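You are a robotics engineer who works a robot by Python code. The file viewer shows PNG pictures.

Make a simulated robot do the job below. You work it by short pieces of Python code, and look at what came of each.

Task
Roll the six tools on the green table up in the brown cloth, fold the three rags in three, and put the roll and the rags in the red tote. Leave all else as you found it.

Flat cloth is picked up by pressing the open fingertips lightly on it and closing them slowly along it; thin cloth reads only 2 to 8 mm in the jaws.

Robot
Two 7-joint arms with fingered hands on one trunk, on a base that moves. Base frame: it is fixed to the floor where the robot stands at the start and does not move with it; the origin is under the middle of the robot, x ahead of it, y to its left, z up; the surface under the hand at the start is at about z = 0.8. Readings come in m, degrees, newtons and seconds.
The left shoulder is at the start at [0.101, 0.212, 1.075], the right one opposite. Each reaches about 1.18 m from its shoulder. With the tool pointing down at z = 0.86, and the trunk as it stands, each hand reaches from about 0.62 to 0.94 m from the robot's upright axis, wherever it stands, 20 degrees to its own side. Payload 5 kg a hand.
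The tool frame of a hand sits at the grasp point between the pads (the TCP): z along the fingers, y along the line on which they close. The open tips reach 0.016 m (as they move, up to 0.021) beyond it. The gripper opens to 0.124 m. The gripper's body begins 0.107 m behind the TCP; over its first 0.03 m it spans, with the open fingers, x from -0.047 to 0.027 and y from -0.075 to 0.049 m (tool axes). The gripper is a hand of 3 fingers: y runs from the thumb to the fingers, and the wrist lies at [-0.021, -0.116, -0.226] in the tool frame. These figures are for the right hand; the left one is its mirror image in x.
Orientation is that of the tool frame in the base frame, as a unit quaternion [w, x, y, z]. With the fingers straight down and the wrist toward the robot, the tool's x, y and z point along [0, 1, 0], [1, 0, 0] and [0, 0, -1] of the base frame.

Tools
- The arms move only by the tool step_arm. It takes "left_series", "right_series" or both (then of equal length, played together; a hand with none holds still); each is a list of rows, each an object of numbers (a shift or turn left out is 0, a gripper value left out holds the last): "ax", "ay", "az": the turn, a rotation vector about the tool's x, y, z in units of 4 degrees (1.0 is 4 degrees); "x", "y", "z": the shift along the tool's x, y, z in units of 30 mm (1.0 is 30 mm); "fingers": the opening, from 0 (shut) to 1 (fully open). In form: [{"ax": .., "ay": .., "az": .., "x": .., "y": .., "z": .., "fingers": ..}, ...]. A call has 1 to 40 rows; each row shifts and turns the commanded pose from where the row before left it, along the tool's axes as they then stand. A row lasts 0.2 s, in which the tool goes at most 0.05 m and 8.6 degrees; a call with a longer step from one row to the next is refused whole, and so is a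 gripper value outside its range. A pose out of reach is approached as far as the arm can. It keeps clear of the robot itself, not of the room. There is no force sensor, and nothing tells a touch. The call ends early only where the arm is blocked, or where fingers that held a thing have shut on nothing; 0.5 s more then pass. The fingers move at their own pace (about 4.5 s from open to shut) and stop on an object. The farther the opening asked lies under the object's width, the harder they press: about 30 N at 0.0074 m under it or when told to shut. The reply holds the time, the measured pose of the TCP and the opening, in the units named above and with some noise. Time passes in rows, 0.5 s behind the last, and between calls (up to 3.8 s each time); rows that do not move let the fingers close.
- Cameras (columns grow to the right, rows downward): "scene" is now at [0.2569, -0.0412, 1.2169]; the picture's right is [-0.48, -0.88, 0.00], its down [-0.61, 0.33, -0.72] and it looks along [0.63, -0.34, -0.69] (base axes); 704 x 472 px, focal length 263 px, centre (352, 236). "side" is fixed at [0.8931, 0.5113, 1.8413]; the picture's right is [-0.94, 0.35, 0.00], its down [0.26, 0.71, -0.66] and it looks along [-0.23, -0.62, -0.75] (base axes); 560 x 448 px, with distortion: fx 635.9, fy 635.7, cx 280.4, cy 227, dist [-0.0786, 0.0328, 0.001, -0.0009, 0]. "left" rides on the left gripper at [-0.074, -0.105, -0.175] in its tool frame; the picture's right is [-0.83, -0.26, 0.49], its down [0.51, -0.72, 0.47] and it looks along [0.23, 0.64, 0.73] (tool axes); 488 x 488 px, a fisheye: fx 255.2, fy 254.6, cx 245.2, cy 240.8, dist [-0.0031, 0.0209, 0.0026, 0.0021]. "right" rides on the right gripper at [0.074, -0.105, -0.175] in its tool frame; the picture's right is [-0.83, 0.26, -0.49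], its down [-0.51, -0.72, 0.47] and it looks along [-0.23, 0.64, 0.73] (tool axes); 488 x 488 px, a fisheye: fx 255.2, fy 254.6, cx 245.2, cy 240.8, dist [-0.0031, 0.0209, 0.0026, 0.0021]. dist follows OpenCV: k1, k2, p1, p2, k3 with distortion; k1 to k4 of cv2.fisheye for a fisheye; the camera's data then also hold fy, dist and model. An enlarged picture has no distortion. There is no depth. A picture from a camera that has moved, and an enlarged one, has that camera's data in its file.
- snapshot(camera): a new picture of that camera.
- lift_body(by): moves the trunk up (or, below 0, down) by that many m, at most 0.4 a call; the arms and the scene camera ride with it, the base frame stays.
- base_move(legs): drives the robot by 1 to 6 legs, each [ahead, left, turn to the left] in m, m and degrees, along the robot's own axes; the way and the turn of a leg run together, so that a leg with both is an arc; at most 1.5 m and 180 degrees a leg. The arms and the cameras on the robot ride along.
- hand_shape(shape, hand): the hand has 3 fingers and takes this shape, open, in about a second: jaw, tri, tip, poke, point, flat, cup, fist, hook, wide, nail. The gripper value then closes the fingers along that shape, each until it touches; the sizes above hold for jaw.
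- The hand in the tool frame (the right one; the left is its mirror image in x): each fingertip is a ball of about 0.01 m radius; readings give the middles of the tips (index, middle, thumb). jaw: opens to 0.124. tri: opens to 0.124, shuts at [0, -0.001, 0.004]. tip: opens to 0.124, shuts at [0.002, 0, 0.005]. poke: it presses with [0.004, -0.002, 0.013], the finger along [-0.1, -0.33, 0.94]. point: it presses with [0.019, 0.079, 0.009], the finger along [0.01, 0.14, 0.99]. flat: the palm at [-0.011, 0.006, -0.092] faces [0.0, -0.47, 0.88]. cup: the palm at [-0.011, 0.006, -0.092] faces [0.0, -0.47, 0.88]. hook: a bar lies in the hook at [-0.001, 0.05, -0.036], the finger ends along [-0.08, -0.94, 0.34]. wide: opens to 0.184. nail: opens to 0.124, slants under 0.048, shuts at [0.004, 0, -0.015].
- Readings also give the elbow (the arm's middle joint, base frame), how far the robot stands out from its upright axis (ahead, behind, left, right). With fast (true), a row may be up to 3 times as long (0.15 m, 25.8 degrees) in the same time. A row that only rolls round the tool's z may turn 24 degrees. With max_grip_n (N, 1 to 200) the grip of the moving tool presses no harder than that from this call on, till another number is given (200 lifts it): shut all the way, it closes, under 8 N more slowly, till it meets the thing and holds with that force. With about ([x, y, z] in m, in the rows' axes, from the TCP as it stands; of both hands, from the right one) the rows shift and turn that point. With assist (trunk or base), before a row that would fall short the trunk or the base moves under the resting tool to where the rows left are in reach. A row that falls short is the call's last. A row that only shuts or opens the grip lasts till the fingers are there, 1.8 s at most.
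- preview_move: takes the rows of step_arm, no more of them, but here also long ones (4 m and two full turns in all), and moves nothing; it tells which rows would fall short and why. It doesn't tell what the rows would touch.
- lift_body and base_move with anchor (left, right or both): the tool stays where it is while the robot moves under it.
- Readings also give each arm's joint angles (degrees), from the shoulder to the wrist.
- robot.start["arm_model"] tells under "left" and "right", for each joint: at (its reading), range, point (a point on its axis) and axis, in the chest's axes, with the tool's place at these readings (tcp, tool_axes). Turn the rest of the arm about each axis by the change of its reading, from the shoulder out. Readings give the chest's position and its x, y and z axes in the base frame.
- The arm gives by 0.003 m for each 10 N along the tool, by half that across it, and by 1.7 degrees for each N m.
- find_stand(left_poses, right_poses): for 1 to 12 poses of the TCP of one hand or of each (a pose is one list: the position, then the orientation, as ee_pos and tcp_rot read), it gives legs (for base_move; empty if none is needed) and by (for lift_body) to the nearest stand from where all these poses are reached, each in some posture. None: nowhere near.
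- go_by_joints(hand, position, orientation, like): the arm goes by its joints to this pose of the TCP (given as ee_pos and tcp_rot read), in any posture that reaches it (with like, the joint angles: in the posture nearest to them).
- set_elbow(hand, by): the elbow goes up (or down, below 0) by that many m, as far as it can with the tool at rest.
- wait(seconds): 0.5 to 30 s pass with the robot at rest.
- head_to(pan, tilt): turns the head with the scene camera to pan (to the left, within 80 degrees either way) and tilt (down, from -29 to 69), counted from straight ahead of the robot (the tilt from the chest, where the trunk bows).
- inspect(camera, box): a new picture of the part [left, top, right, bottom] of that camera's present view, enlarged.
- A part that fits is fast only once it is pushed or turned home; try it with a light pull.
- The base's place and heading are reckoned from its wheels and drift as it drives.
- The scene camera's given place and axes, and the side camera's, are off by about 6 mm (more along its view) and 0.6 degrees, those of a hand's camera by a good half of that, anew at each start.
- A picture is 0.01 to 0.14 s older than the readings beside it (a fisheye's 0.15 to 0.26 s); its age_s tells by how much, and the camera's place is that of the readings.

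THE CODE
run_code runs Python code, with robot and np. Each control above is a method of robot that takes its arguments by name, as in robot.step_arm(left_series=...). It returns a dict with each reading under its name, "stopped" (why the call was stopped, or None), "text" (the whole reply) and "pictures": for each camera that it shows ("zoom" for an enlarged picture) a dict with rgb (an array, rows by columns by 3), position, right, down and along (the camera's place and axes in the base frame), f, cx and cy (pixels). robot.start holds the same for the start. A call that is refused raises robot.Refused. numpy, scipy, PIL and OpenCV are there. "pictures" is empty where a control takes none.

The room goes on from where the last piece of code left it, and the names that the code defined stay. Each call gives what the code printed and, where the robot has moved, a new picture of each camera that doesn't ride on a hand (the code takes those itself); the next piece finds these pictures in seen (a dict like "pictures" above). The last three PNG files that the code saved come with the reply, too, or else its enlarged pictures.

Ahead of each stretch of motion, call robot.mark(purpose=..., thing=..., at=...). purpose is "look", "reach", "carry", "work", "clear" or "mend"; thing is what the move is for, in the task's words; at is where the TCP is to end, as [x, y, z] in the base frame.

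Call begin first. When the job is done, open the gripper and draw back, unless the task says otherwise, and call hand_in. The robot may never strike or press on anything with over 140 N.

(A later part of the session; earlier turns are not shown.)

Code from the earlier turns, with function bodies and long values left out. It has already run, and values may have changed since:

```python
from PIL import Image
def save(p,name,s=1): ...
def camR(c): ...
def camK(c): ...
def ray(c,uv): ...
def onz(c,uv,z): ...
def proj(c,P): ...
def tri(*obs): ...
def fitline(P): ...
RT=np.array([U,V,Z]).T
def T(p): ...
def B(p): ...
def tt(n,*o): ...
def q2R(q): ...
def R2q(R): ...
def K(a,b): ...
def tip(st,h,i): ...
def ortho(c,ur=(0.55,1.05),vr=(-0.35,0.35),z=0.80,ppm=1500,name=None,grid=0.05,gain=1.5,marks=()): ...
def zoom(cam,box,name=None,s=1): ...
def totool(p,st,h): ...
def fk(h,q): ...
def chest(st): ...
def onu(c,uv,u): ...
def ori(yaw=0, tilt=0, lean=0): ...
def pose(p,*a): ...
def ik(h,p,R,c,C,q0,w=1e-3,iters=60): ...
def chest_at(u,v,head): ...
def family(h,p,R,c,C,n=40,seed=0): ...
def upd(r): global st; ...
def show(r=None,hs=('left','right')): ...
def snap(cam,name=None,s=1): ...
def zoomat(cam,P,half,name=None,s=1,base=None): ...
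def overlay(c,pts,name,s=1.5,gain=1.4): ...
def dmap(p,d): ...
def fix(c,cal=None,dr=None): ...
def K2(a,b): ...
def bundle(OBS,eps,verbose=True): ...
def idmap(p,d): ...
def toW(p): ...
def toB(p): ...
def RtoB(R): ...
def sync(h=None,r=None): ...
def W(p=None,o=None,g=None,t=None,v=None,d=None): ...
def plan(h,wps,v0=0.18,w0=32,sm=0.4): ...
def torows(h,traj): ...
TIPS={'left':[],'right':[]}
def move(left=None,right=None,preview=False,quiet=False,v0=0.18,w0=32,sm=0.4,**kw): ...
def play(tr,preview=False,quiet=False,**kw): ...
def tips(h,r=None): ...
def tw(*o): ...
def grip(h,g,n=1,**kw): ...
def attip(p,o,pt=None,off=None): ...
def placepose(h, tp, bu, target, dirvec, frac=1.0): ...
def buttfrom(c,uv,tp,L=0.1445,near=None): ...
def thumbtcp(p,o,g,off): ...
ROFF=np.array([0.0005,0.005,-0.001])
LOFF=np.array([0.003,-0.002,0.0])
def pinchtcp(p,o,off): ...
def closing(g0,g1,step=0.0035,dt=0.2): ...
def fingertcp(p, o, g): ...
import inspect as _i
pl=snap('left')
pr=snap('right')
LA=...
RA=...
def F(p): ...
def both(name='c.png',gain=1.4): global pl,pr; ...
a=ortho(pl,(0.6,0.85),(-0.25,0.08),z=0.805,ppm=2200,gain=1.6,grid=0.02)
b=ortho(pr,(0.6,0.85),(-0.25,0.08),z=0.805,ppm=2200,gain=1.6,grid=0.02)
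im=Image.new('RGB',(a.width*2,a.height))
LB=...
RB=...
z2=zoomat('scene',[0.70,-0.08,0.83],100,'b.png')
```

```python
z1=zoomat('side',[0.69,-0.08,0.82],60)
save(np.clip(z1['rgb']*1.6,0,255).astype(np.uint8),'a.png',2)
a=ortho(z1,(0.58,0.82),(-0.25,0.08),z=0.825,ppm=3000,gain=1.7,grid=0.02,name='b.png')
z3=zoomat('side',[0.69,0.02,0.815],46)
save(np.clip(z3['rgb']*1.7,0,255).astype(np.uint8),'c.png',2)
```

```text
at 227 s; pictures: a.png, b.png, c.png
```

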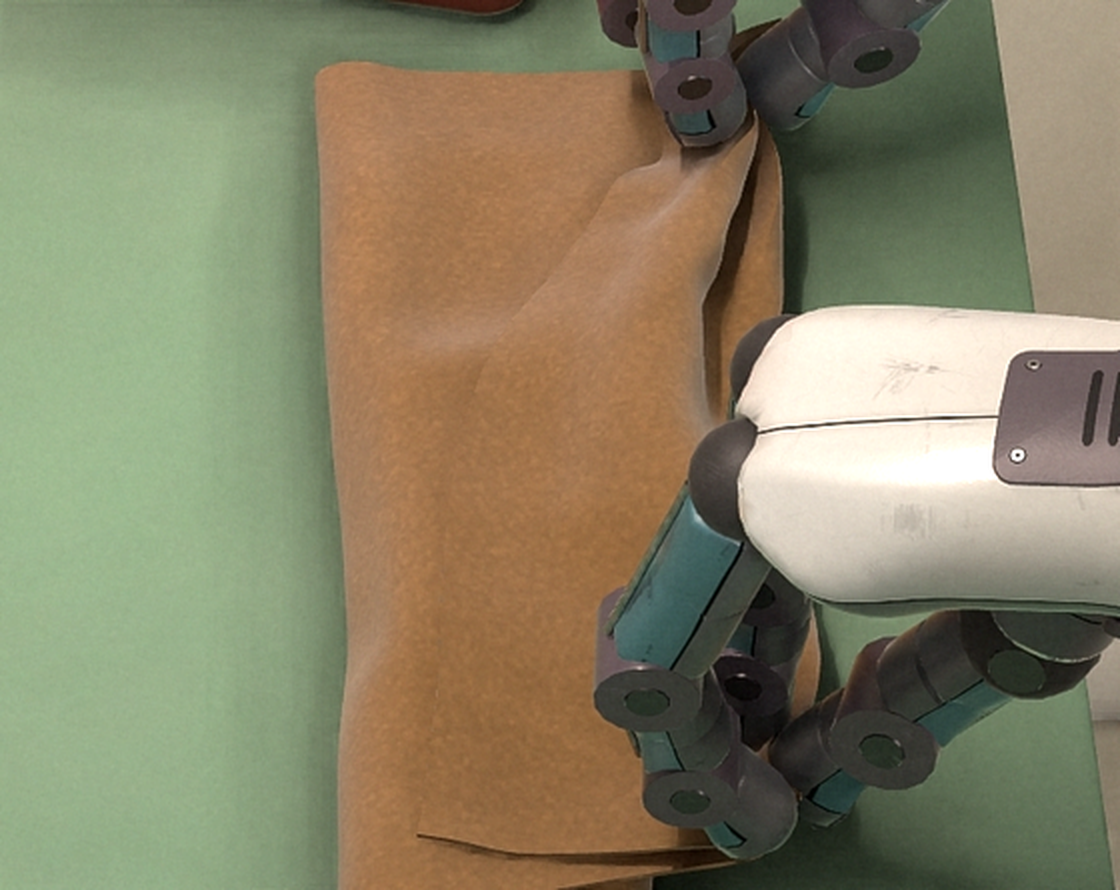

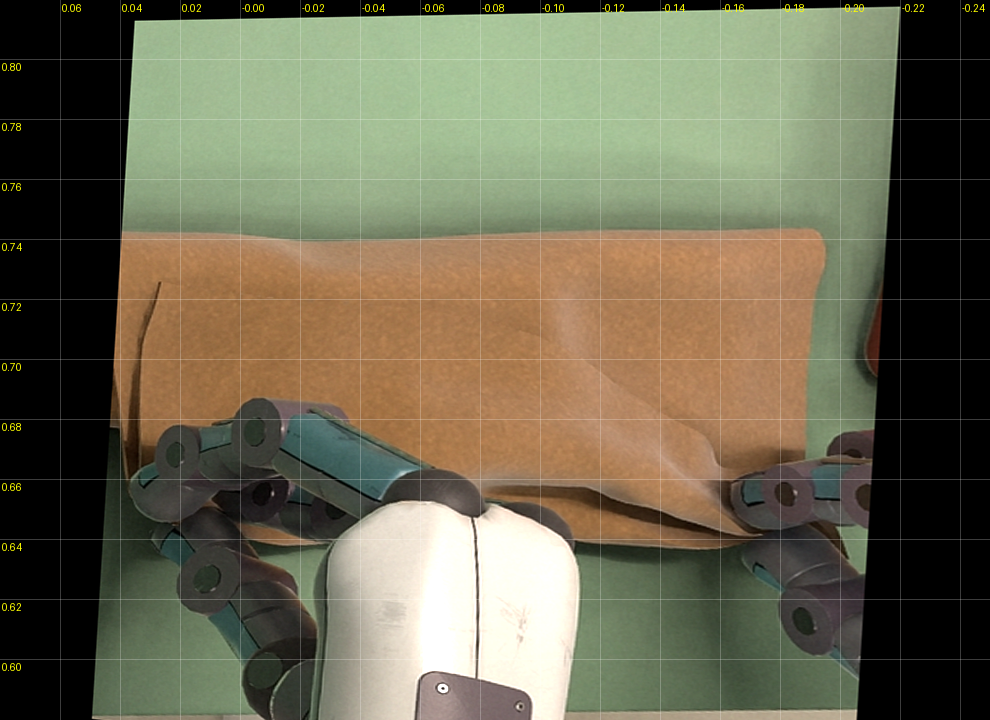

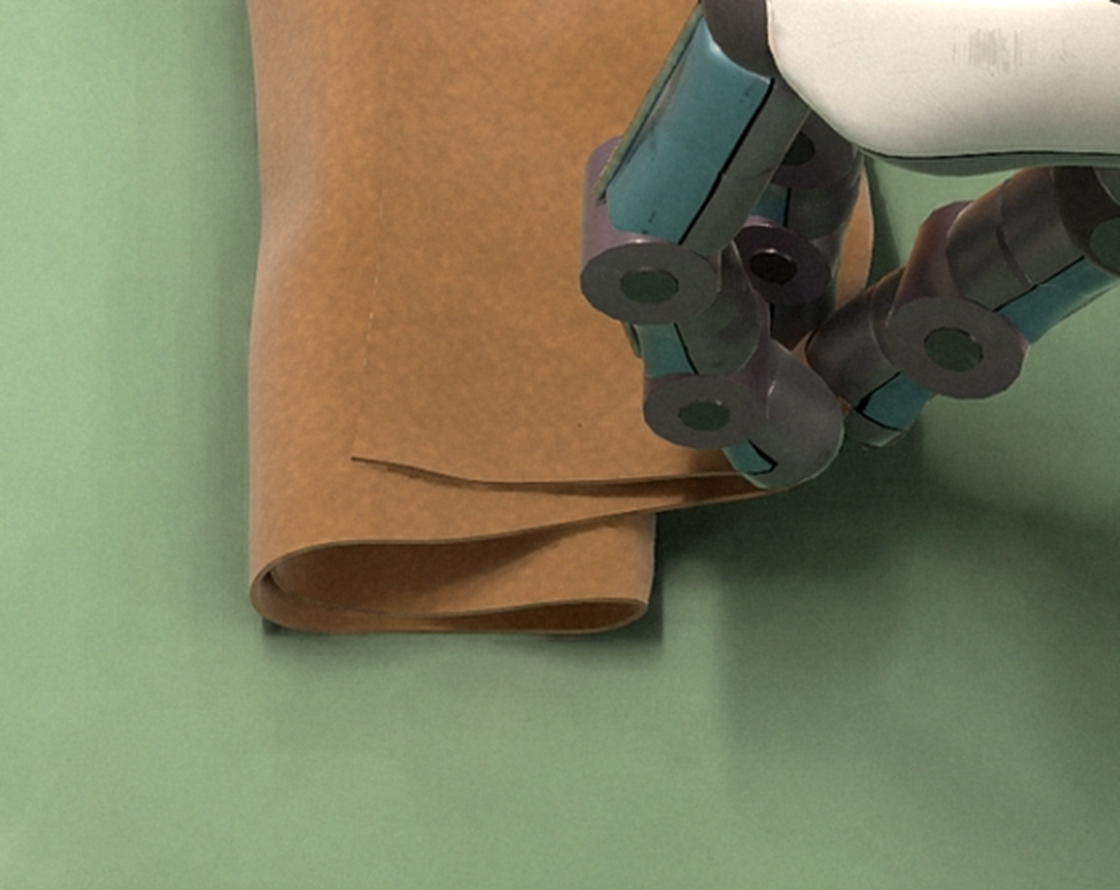

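```python
RC=[W(g=0.013,t=0.6),W(p=[0.61,-0.184,0.832],o=(6,15,0),t=0.6),W(p=[0.565,-0.184,0.830],o=(6,8,0),t=0.8)]
r=move(right=RC,preview=True)
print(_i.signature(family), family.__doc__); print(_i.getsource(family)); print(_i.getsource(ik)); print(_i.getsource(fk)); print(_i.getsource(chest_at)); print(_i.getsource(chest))
```

```text
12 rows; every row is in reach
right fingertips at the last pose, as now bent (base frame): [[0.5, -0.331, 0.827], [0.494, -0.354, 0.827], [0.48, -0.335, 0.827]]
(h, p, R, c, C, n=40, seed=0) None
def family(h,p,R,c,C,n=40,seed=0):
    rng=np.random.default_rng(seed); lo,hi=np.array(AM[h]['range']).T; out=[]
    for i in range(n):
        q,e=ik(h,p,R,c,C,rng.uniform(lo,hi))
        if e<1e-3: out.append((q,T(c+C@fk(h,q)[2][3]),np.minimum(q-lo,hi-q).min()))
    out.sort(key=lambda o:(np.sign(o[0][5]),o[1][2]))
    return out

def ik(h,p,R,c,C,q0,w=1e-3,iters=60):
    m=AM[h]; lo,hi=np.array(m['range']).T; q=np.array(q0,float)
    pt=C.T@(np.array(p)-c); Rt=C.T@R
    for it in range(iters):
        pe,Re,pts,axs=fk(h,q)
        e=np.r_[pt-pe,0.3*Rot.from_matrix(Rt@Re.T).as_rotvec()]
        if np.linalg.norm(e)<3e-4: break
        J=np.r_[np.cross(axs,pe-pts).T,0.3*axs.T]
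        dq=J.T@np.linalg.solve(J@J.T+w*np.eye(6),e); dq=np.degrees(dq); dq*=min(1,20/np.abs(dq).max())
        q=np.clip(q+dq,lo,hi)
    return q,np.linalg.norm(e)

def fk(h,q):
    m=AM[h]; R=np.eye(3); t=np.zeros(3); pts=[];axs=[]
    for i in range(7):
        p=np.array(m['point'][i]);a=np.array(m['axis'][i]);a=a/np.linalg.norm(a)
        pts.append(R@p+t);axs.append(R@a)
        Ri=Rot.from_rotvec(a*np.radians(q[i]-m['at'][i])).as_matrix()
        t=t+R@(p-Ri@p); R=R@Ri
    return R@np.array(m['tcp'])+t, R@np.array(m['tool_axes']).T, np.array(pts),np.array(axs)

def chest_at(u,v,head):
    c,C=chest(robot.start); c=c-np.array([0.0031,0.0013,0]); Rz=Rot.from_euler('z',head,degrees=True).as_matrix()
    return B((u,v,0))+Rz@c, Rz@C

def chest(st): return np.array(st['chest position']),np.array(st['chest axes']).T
at 227 s; pictures: scene, side
```

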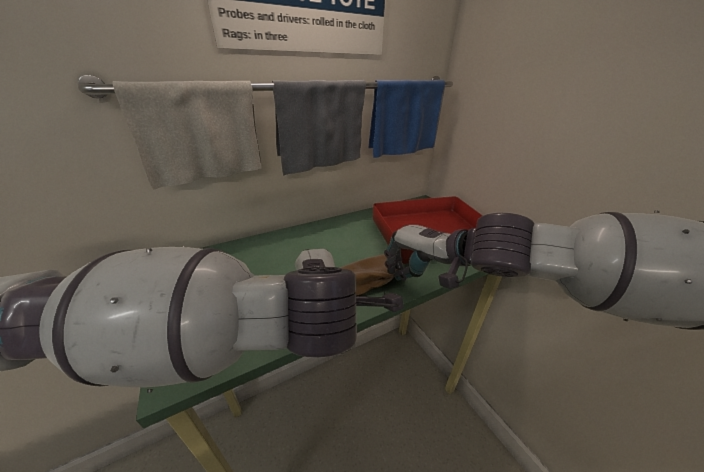

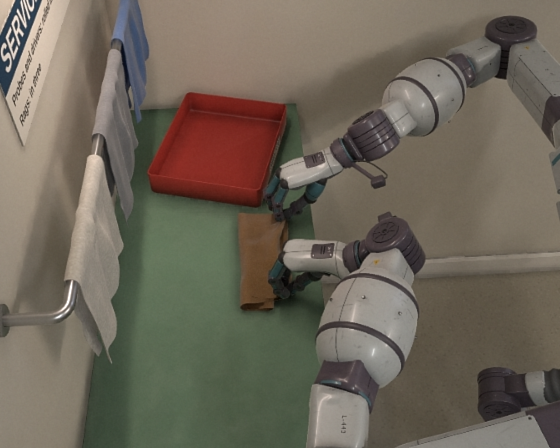

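```python
robot.mark(purpose="work",thing="brown cloth",at=F([0.60,-0.184,0.83]))
RC=[W(g=0.0135,t=0.8),W(p=[0.605,-0.184,0.831],o=(6,15,0),t=0.9)]
r=move(right=RC)
def look(P=(0.68,-0.08,0.82),hs=70,hc=80,g=1.6):
    global z1,z2
    z1=zoomat('side',P,hs); save(np.clip(z1['rgb']*g,0,255).astype(np.uint8),'a.png',2)
    z2=zoomat('scene',P,hc); save(np.clip(z2['rgb']*g,0,255).astype(np.uint8),'b.png',1.5)
    both()
look()
```

```text
right err mm [-0.9  0.6  0. ] deg [ 0.1  0.2 -0. ]
right tcp [ 0.6041 -0.1837  0.831 ] y [0.96 0.1  0.26] z [ 0.26  0.03 -0.97] open 0.0112 q [103.8, 82.2, -74.3, 134.5, 45.2, -47.5, 51.1] elbow [ 0.081 -0.485  1.045]
t 230.2 base [0.0792, 0.2045, -27.8] chest [0.1572, 0.1663, 1.0871] []
at 230 s; pictures: scene, side, a.png, b.png, c.png
```

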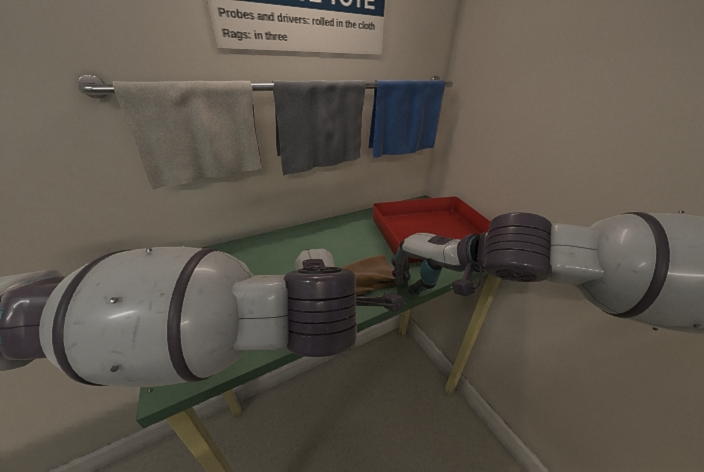

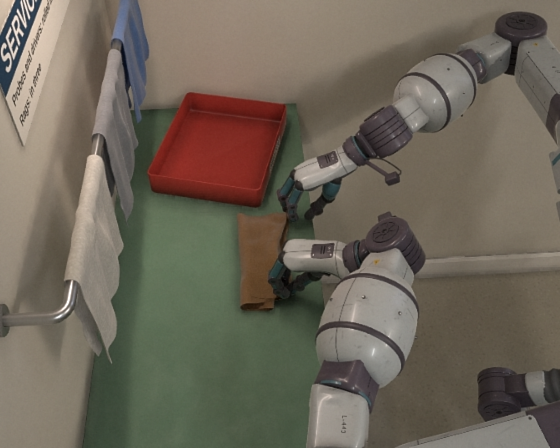

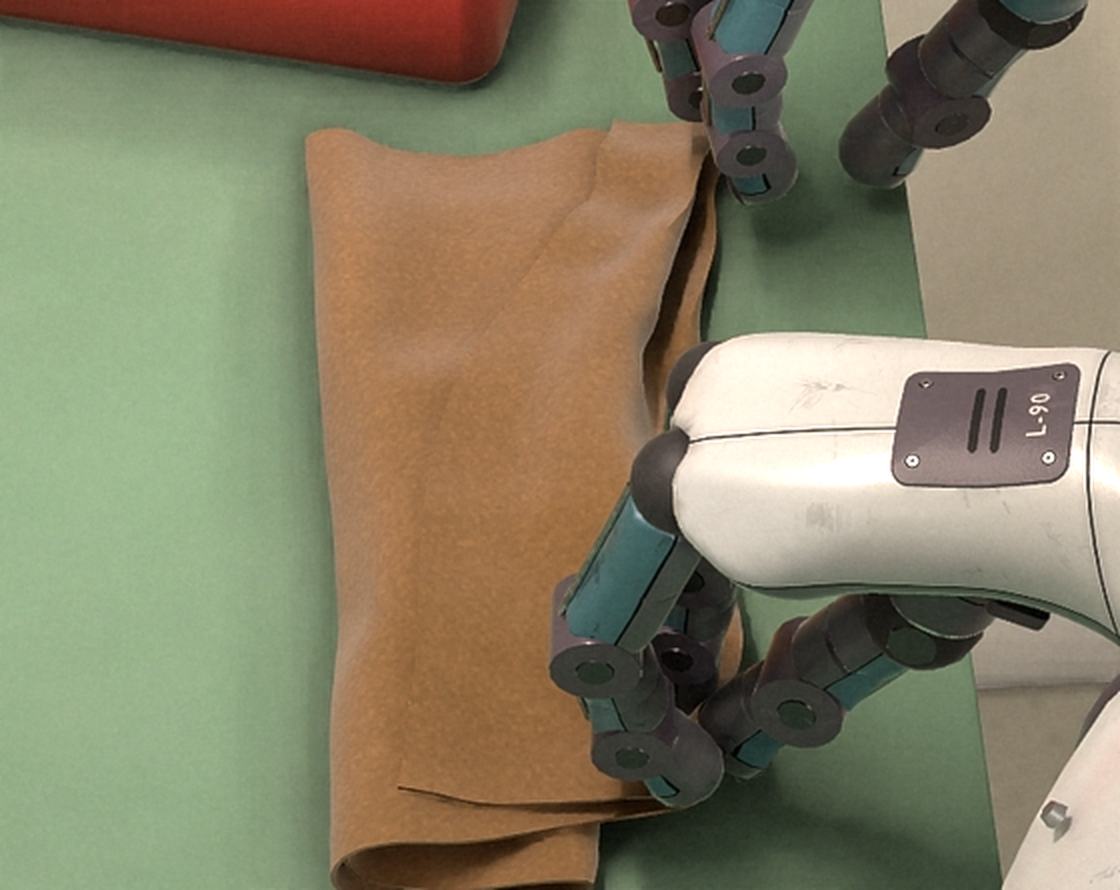

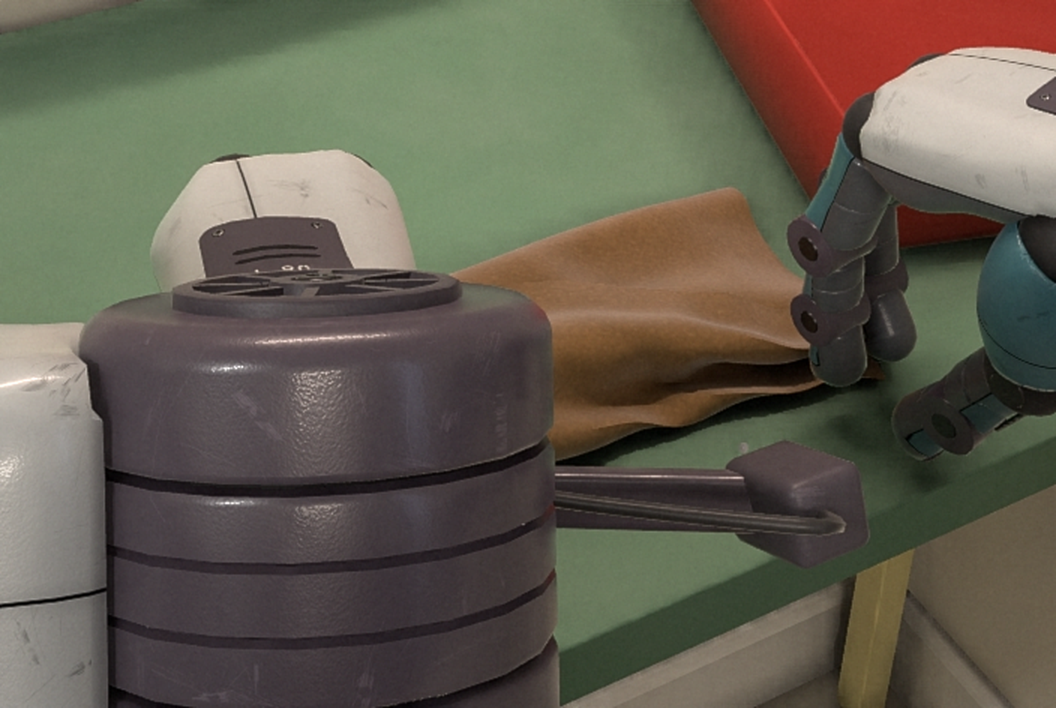

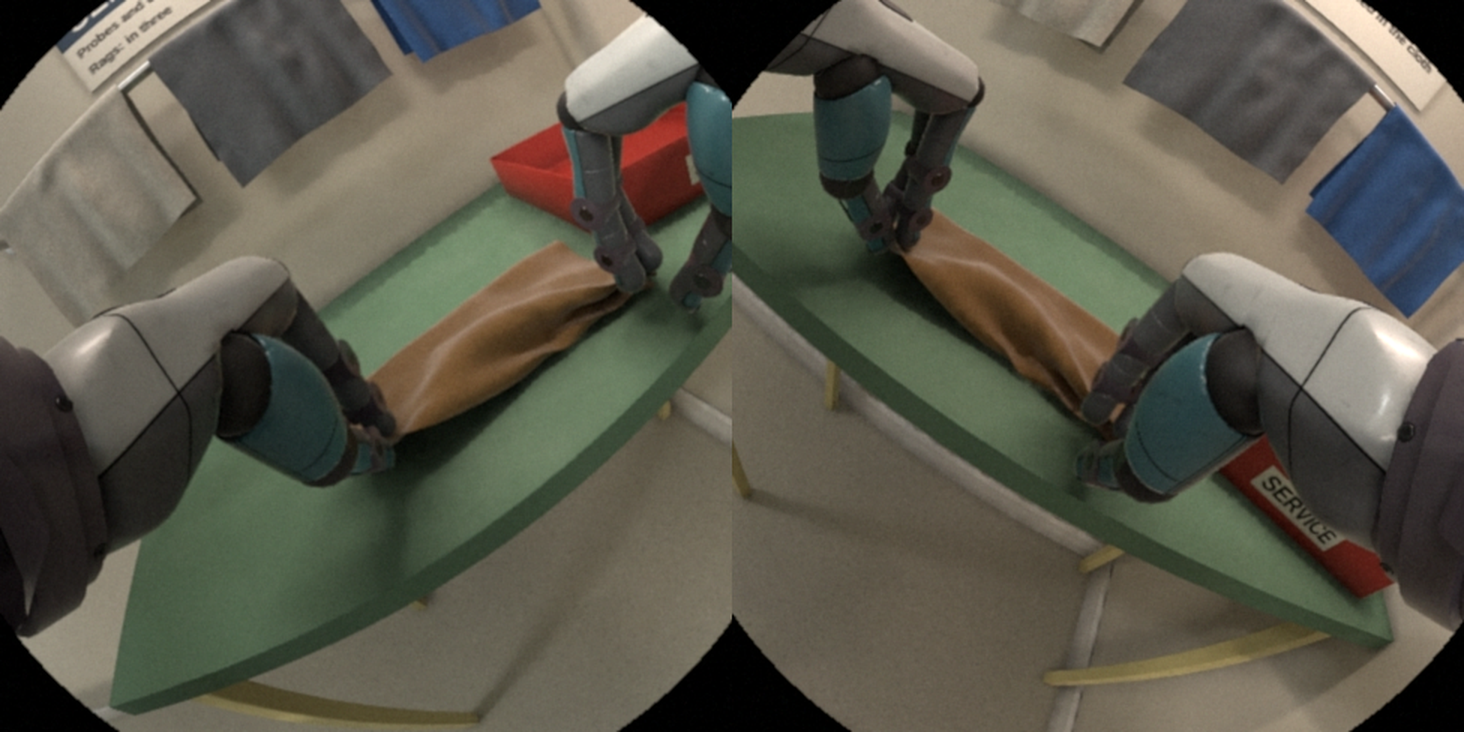

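```python
P=[0.655,-0.14,0.82]
za=zoomat('scene',P,59); save(np.clip(za['rgb']*1.9,0,255).astype(np.uint8),'a.png',1.6)
zb=zoomat('left',P,50); zc=zoomat('right',[0.655,-0.12,0.82],70)
save(np.clip(np.hstack([zb['rgb'],zc['rgb']])*2.0,0,255).astype(np.uint8),'b.png',1.5)
zd=zoomat('side',[0.68,-0.15,0.82],46); save(np.clip(zd['rgb']*1.8,0,255).astype(np.uint8),'c.png',2)
```

```text
at 230 s; pictures: a.png, b.png, c.png
```

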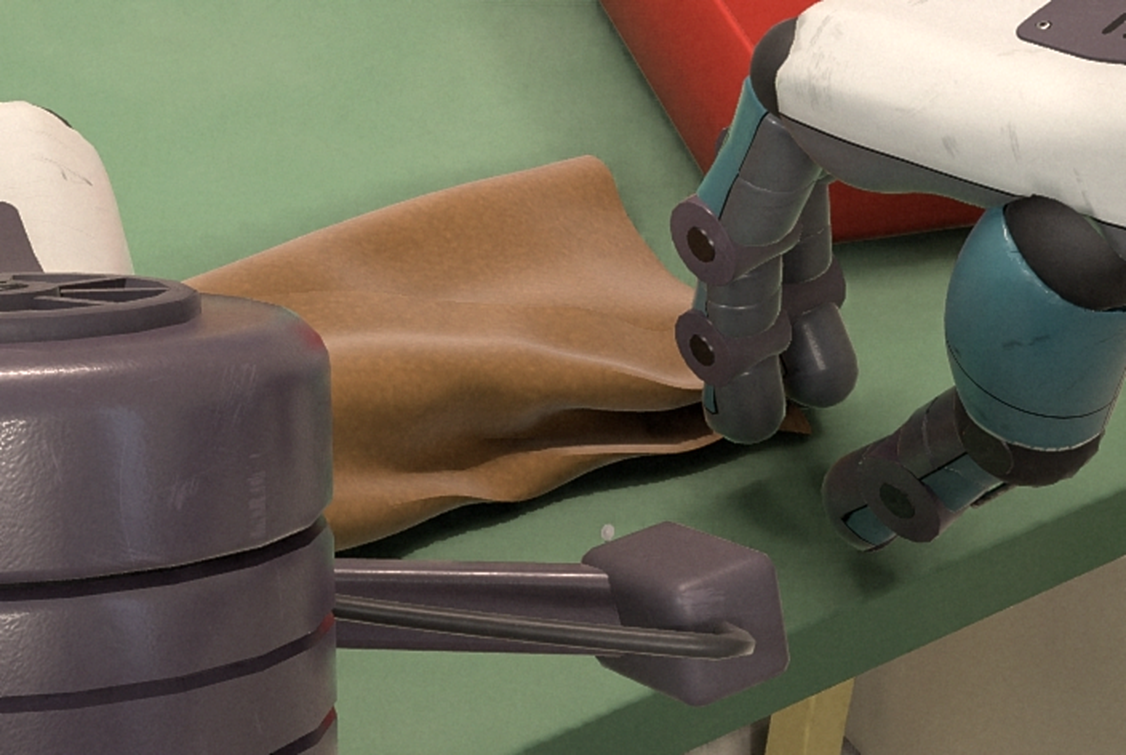

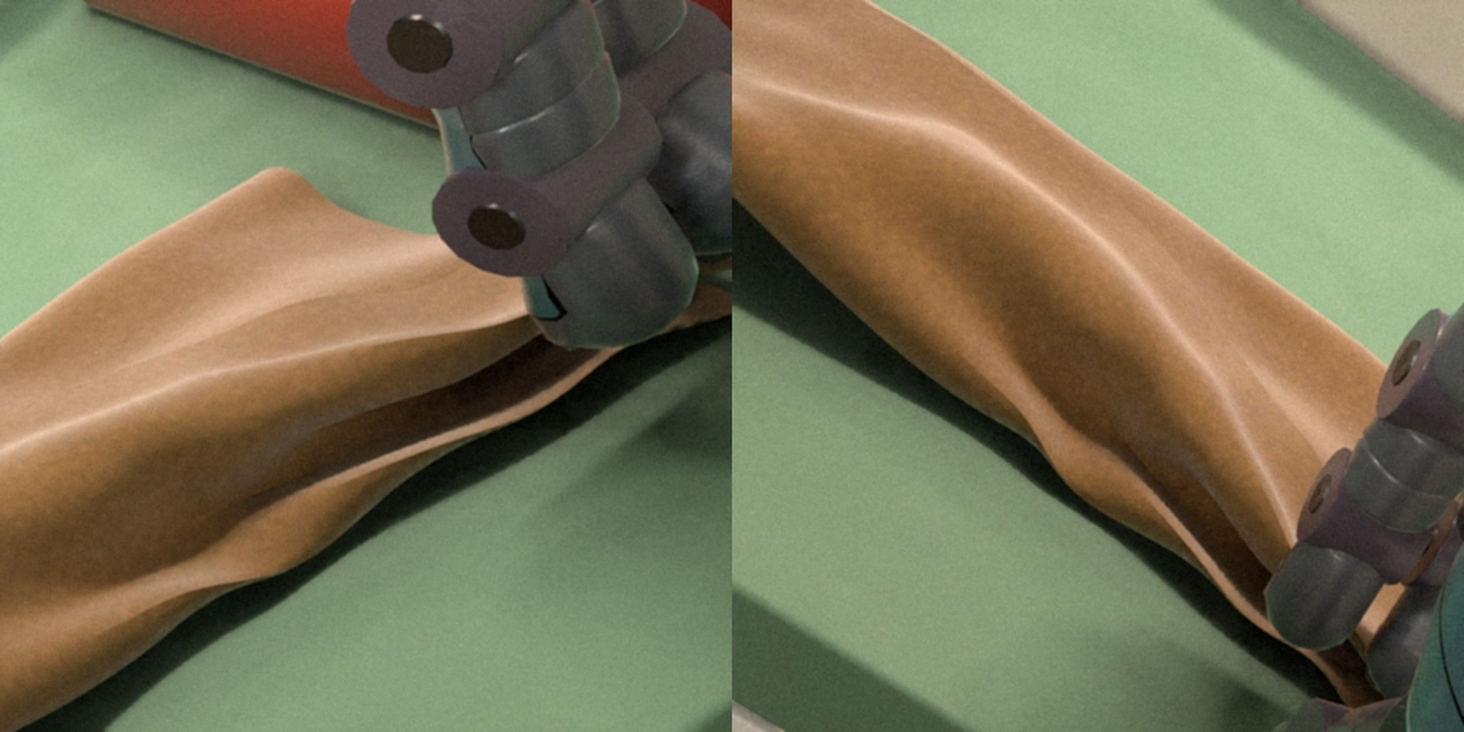

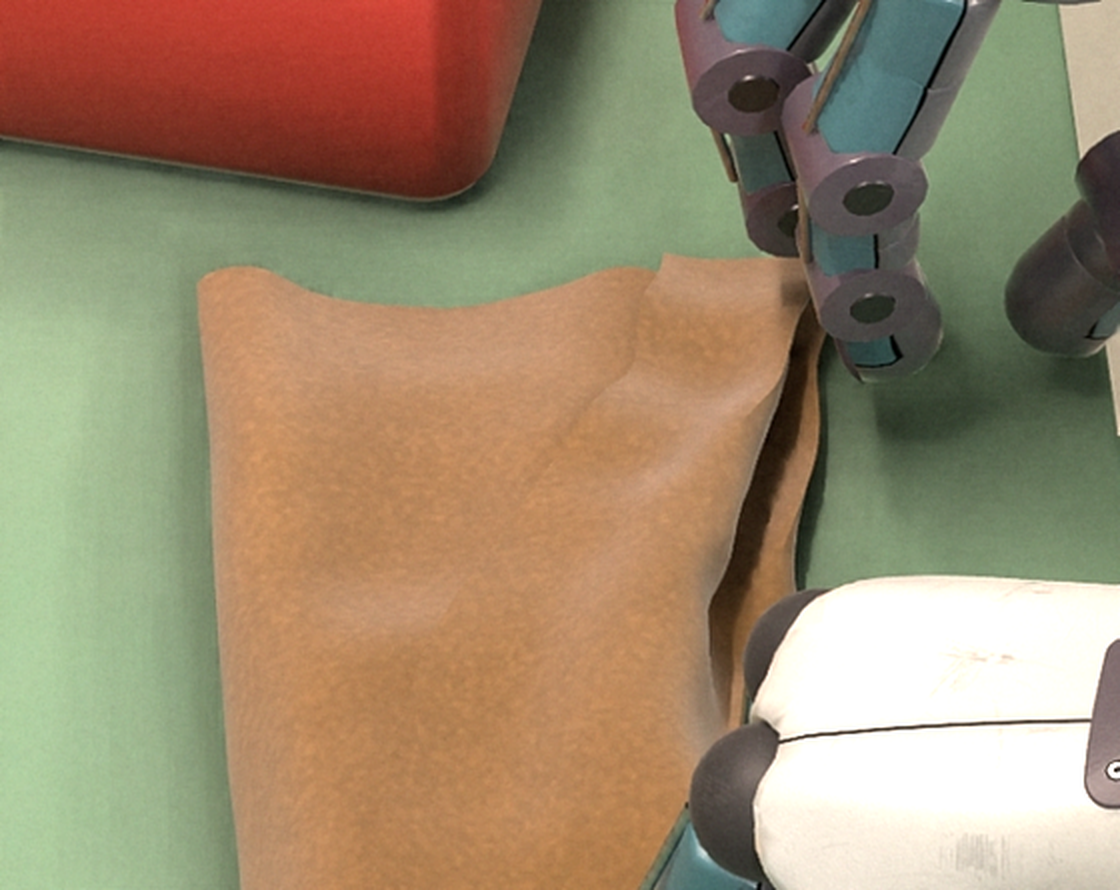

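```python
def oz(c,uv,z): return T(onz(fix(c),uv,z)).round(4)
for nm,uv in dict(corner=(665,257),e1=(640,320),e2=(630,370),e3=(560,440),e4=(500,505),r2a=(800,300),r2b=(770,400),r2c=(712,610),r1=(820,400),farR=(200,285),nearR=(610,268)).items():
    print(nm,[oz(zd,(uv[0]/2,uv[1]/2),z) for z in (0.81,0.82,0.83)])
# far right corner seen from scene
print(tw((zd,(212/2,270/2)),(za,(592/1.6,157/1.6))))
print(tips('right'),tips('left'))
print(LOFF,ROFF)
for h in TIPS:
    for s,g,t in TIPS[h][-60:]:
        if s=='jaw' and g>0.06: print(h,g,t)
```

```text
corner [array([ 0.6599, -0.2051,  0.81  ]), array([ 0.6604, -0.1958,  0.82  ]), array([ 0.6608, -0.1866,  0.83  ])]
e1 [array([ 0.6653, -0.1898,  0.81  ]), array([ 0.6658, -0.1807,  0.82  ]), array([ 0.6662, -0.1716,  0.83  ])]
e2 [array([ 0.6678, -0.1777,  0.81  ]), array([ 0.6682, -0.1687,  0.82  ]), array([ 0.6686, -0.1597,  0.83  ])]
e3 [array([ 0.6813, -0.1616,  0.81  ]), array([ 0.6815, -0.1527,  0.82  ]), array([ 0.6818, -0.1439,  0.83  ])]
e4 [array([ 0.6927, -0.1468,  0.81  ]), array([ 0.6928, -0.1381,  0.82  ]), array([ 0.693 , -0.1295,  0.83  ])]
r2a [array([ 0.6359, -0.1929,  0.81  ]), array([ 0.6366, -0.1838,  0.82  ]), array([ 0.6373, -0.1747,  0.83  ])]
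r2b [array([ 0.643 , -0.1688,  0.81  ]), array([ 0.6436, -0.16  ,  0.82  ]), array([ 0.6442, -0.1511,  0.83  ])]
r2c [array([ 0.6564, -0.12  ,  0.81  ]), array([ 0.6569, -0.1116,  0.82  ]), array([ 0.6574, -0.1032,  0.83  ])]
r1 [array([ 0.634 , -0.1683,  0.81  ]), array([ 0.6347, -0.1594,  0.82  ]), array([ 0.6354, -0.1505,  0.83  ])]
farR [array([ 0.7452, -0.2033,  0.81  ]), array([ 0.7448, -0.1941,  0.82  ]), array([ 0.7445, -0.1849,  0.83  ])]
nearR [array([ 0.6701, -0.203 ,  0.81  ]), array([ 0.6705, -0.1937,  0.82  ]), array([ 0.6709, -0.1845,  0.83  ])]
(array([ 0.743 , -0.2075,  0.8092]), array([0.0001, 0.0001]))
[[ 0.6205 -0.172   0.8301]
 [ 0.6222 -0.1967  0.8302]
 [ 0.5882 -0.185   0.8231]] [[0.6521 0.0062 0.8318]
 [0.653  0.032  0.8324]
 [0.6379 0.0184 0.8268]]
[ 0.003 -0.002  0.   ] [ 0.0005  0.005  -0.001 ]
left 0.0651 [[-0.0084, 0.0434, 0.0043], [0.0158, 0.0432, 0.0055], [-0.0005, -0.0439, 0.0034]]
left 0.0966 [[-0.0091, 0.0586, 0.0052], [0.0163, 0.0582, 0.0051], [0.0001, -0.0602, 0.0031]]
left 0.0759 [[-0.0089, 0.0511, 0.0043], [0.0162, 0.0465, 0.0046], [0.0002, -0.0488, 0.004]]
right 0.0658 [[0.0079, 0.0433, 0.0054], [-0.0149, 0.0437, 0.0044], [0.0003, -0.0442, 0.0041]]
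right 0.0658 [[0.0082, 0.0416, 0.0045], [-0.0155, 0.0434, 0.0051], [0.0003, -0.0444, 0.003]]
at 230 s; pictures: none, as the robot has not moved
```

```python
oL=(-12,20,0); oR=(6,20,0); G=0.10
pLh=thumbtcp([0.714,0.015,0.846],oL,G,LOFF); pRh=thumbtcp([0.659,-0.185,0.840],oR,G,ROFF)
print(pLh,pRh)
robot.mark(purpose="reach",thing="hem of the brown cloth",at=F(pLh))
LC=[W(g=G,t=0.8),W(p=[0.645,0.016,0.865],t=0.8),W(p=[0.70,0.01,0.882],t=0.9),W(p=pLh,o=oL,t=1.0)]
RC=[W(p=[0.606,-0.184,0.85],t=0.4),W(p=[0.63,-0.184,0.872],o=(6,18,0),g=G,t=1.2),W(p=pRh,o=oR,t=1.9)]
r=move(left=LC,right=RC)
print(tips('left'),tips('right'))
look()
```

```text
[0.7659 0.0053 0.8702] [ 0.7143 -0.1841  0.8652]
left err mm [-0.3 -0.1  1. ] deg [ 0.2 -0.1 -0.5]
right err mm [-0.9 -0.4 -0.6] deg [0.4 0.  0.1]
left tcp [0.7658 0.0048 0.8712] y [ 0.92 -0.19  0.34] z [ 0.33 -0.07 -0.94] open 0.0994 q [122.0, 27.0, -88.8, 115.7, 29.1, -88.6, 88.4] elbow [0.629 0.506 1.04 ]
right tcp [ 0.7135 -0.1849  0.8646] y [0.94 0.1  0.34] z [ 0.33  0.03 -0.94] open 0.1029 q [107.3, 71.5, -72.7, 122.7, 46.0, -47.5, 48.0] elbow [ 0.167 -0.475  1.024]
t 234.7 base [0.0792, 0.2045, -27.8] chest [0.1572, 0.1663, 1.087] []
[[ 0.8202 -0.0141  0.8862]
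 [ 0.8251  0.0096  0.8873]
 [ 0.7108  0.0169  0.8471]] [[ 0.7692 -0.1695  0.8802]
 [ 0.7723 -0.1935  0.8801]
 [ 0.6573 -0.1902  0.8408]]
at 235 s; pictures: scene, side, a.png, b.png, c.png
```

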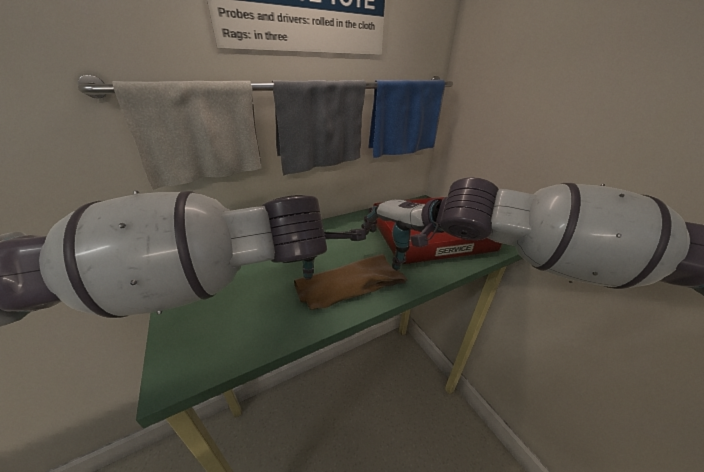

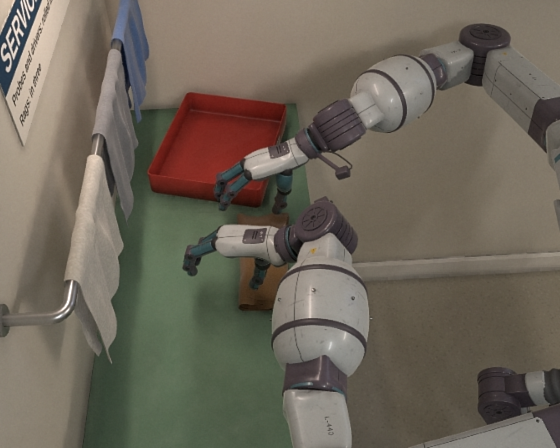

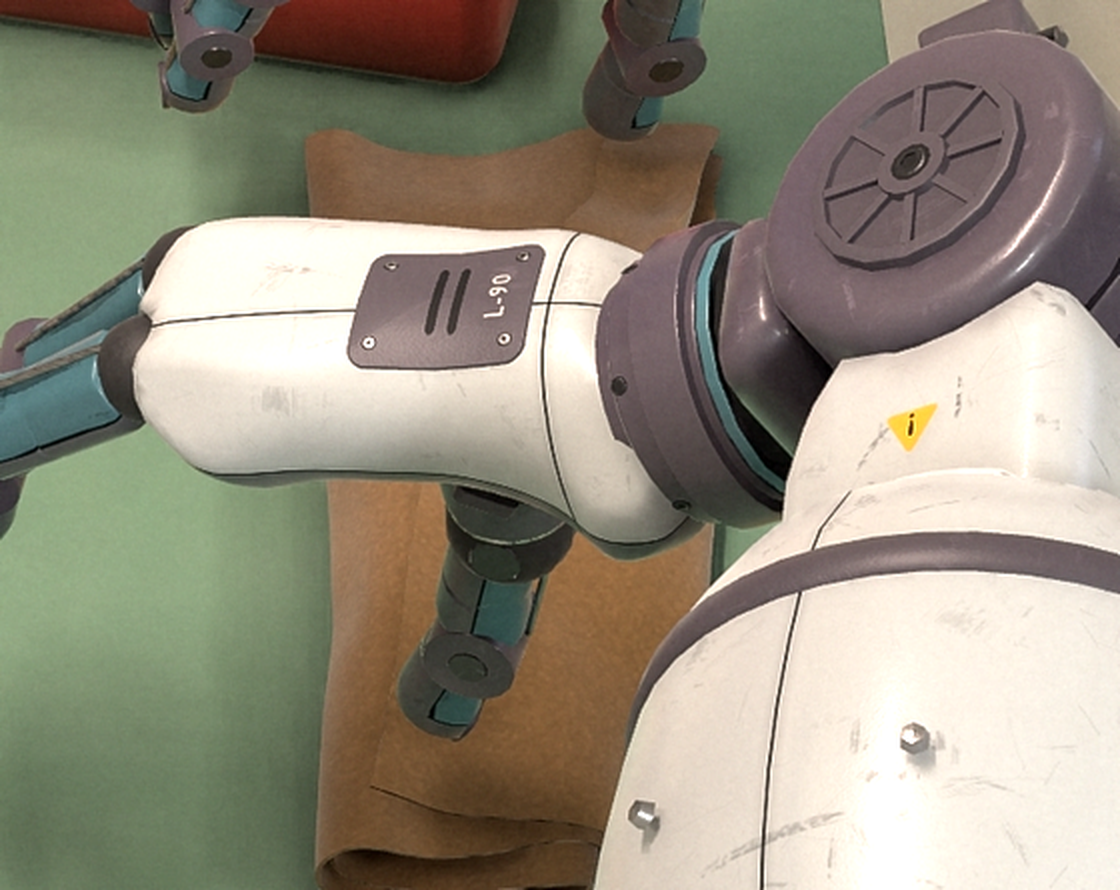

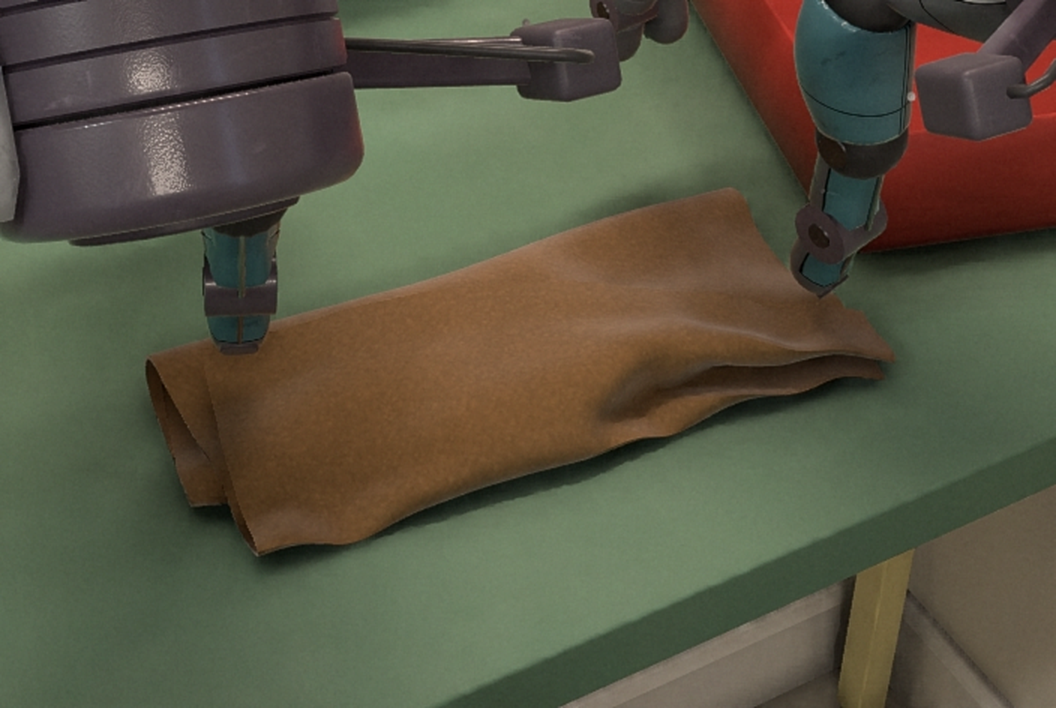

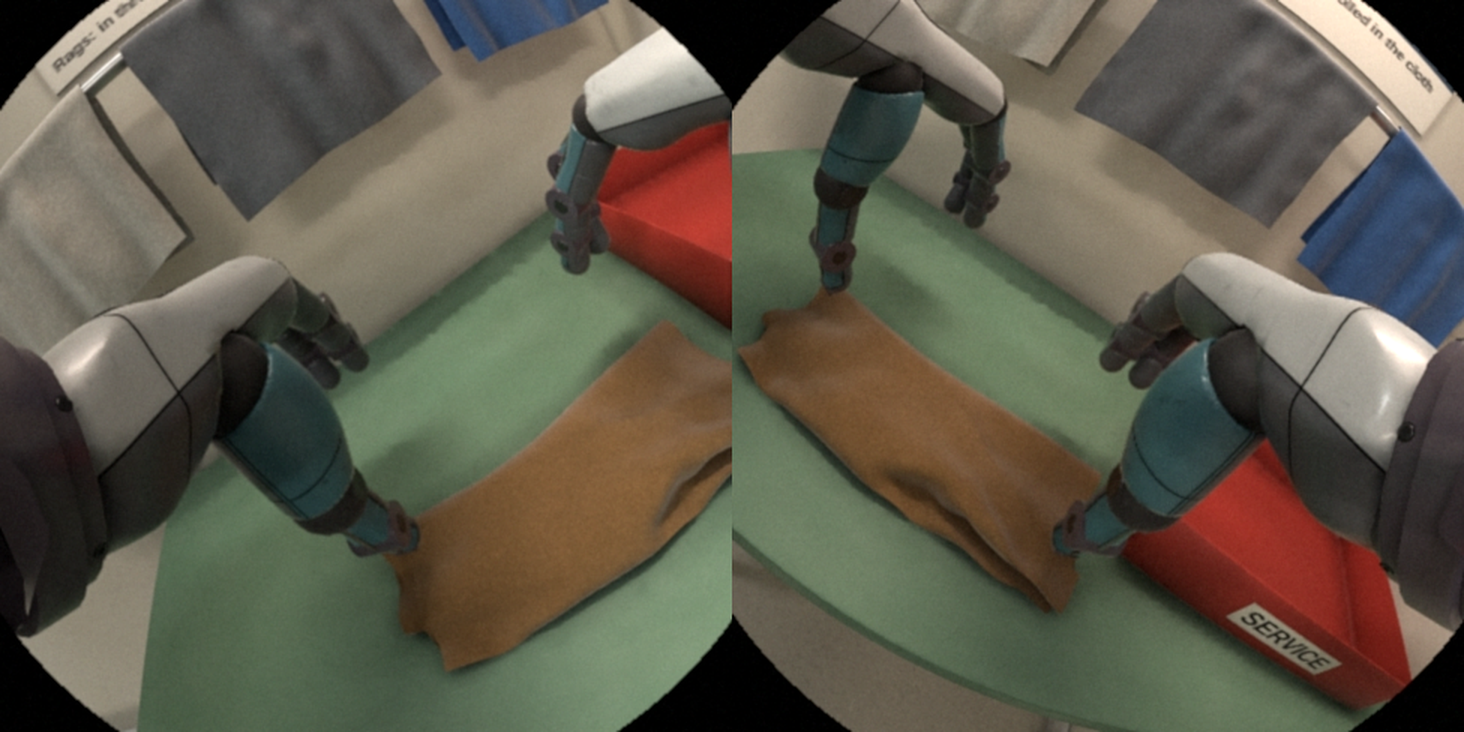

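```python
print('L corner',tw((z1,(372/2,788/2)),(z2,(205/1.5,362/1.5))))
print('R ridge2 corner',tw((z1,(718/2,127/2)),(z2,(893/1.5,358/1.5))))
print('R hem corner',tw((z1,(612/2,122/2)),(z2,(833/1.5,293/1.5))))
print('L crease',tw((pl,K(447,668)),(z2,(258/1.5,554/1.5))))
print('L nearfold',tw((pl,K(404,633)),(z2,(191/1.5,505/1.5))))
print('L thumb nail',tw((z1,(452/2,738/2)),(z2,(240/1.5,351/1.5))), 'R',tw((z1,(632/2,139/2)),(z2,(827/1.5,294/1.5))))
for p in [(400,600),(405,560),(385,700)]: print(oz(z1,(p[0]/2,p[1]/2),0.828))
```

```text
L corner (array([0.7321, 0.0224, 0.8178]), array([0.0007, 0.0007]))
R ridge2 corner (array([ 0.6309, -0.2032,  0.8077]), array([0.0001, 0.0001]))
R hem corner (array([ 0.6607, -0.1969,  0.8186]), array([0.0002, 0.0002]))
L crease (array([0.6526, 0.0339, 0.8043]), array([0.0003, 0.0003]))
L nearfold (array([0.6812, 0.0472, 0.8071]), array([0.0015, 0.0015]))
L thumb nail (array([0.7126, 0.0168, 0.8334]), array([0.0018, 0.0018])) R (array([ 0.6559, -0.1886,  0.823 ]), array([0.0017, 0.0017]))
[ 0.7236 -0.0283  0.828 ]
[ 0.722  -0.0409  0.828 ]
[0.7282 0.0025 0.828 ]
at 235 s; pictures: none, as the robot has not moved
```

```python
def thw(p,o,off):   # told TCP for the fully open thumb ball at p
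    R=RT.T@ori(*o); return np.array(p)-R@np.array([0,-0.072,0.002])-off
oL=(-12,12,0); oR=(6,12,0)
robot.mark(purpose="work",thing="hem of the brown cloth",at=F(thw([0.585,0.01,0.812],oL,LOFF)))
LC=[W(p=thw([0.721,0.010,0.832],oL,LOFF),o=oL,g=0.124,t=1.0),W(p=thw([0.720,0.010,0.8160],oL,LOFF),t=0.7),W(t=0.2),W(p=thw([0.680,0.011,0.8160],oL,LOFF),t=1.0)]
RC=[W(p=thw([0.656,-0.184,0.830],oR,ROFF),o=oR,g=0.124,t=1.0),W(p=thw([0.655,-0.184,0.8150],oR,ROFF),t=0.7),W(t=0.2),W(p=thw([0.632,-0.184,0.8145],oR,ROFF),t=1.0)]
r=move(left=LC,right=RC)
print(tips('left'),tips('right'))
look()
```

```text
left err mm [-0.7 -0.6  1.2] deg [-0.3 -0.1 -0.1]
right err mm [-1.2 -0.4  0.2] deg [0.3 0.1 0. ]
left tcp [ 0.7451 -0.0025  0.8341] y [ 0.96 -0.2   0.21] z [ 0.21 -0.05 -0.98] open 0.1218 q [119.9, 25.5, -88.4, 113.9, 34.6, -88.8, 87.4] elbow [0.629 0.493 1.024]
right tcp [ 0.7    -0.1824  0.8326] y [0.97 0.1  0.2 ] z [ 0.2   0.02 -0.98] open 0.1183 q [108.4, 69.9, -74.9, 121.3, 52.1, -52.3, 44.1] elbow [ 0.179 -0.473  1.023]
t 238.3 base [0.0792, 0.2045, -27.8] chest [0.1569, 0.1663, 1.0879] []
[[ 0.8117 -0.024   0.8452]
 [ 0.8174 -0.0011  0.845 ]
 [ 0.6756  0.012   0.8169]] [[ 0.7682 -0.1651  0.8422]
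 [ 0.7713 -0.19    0.8424]
 [ 0.6298 -0.1894  0.8163]]
at 238 s; pictures: scene, side, a.png, b.png, c.png
```

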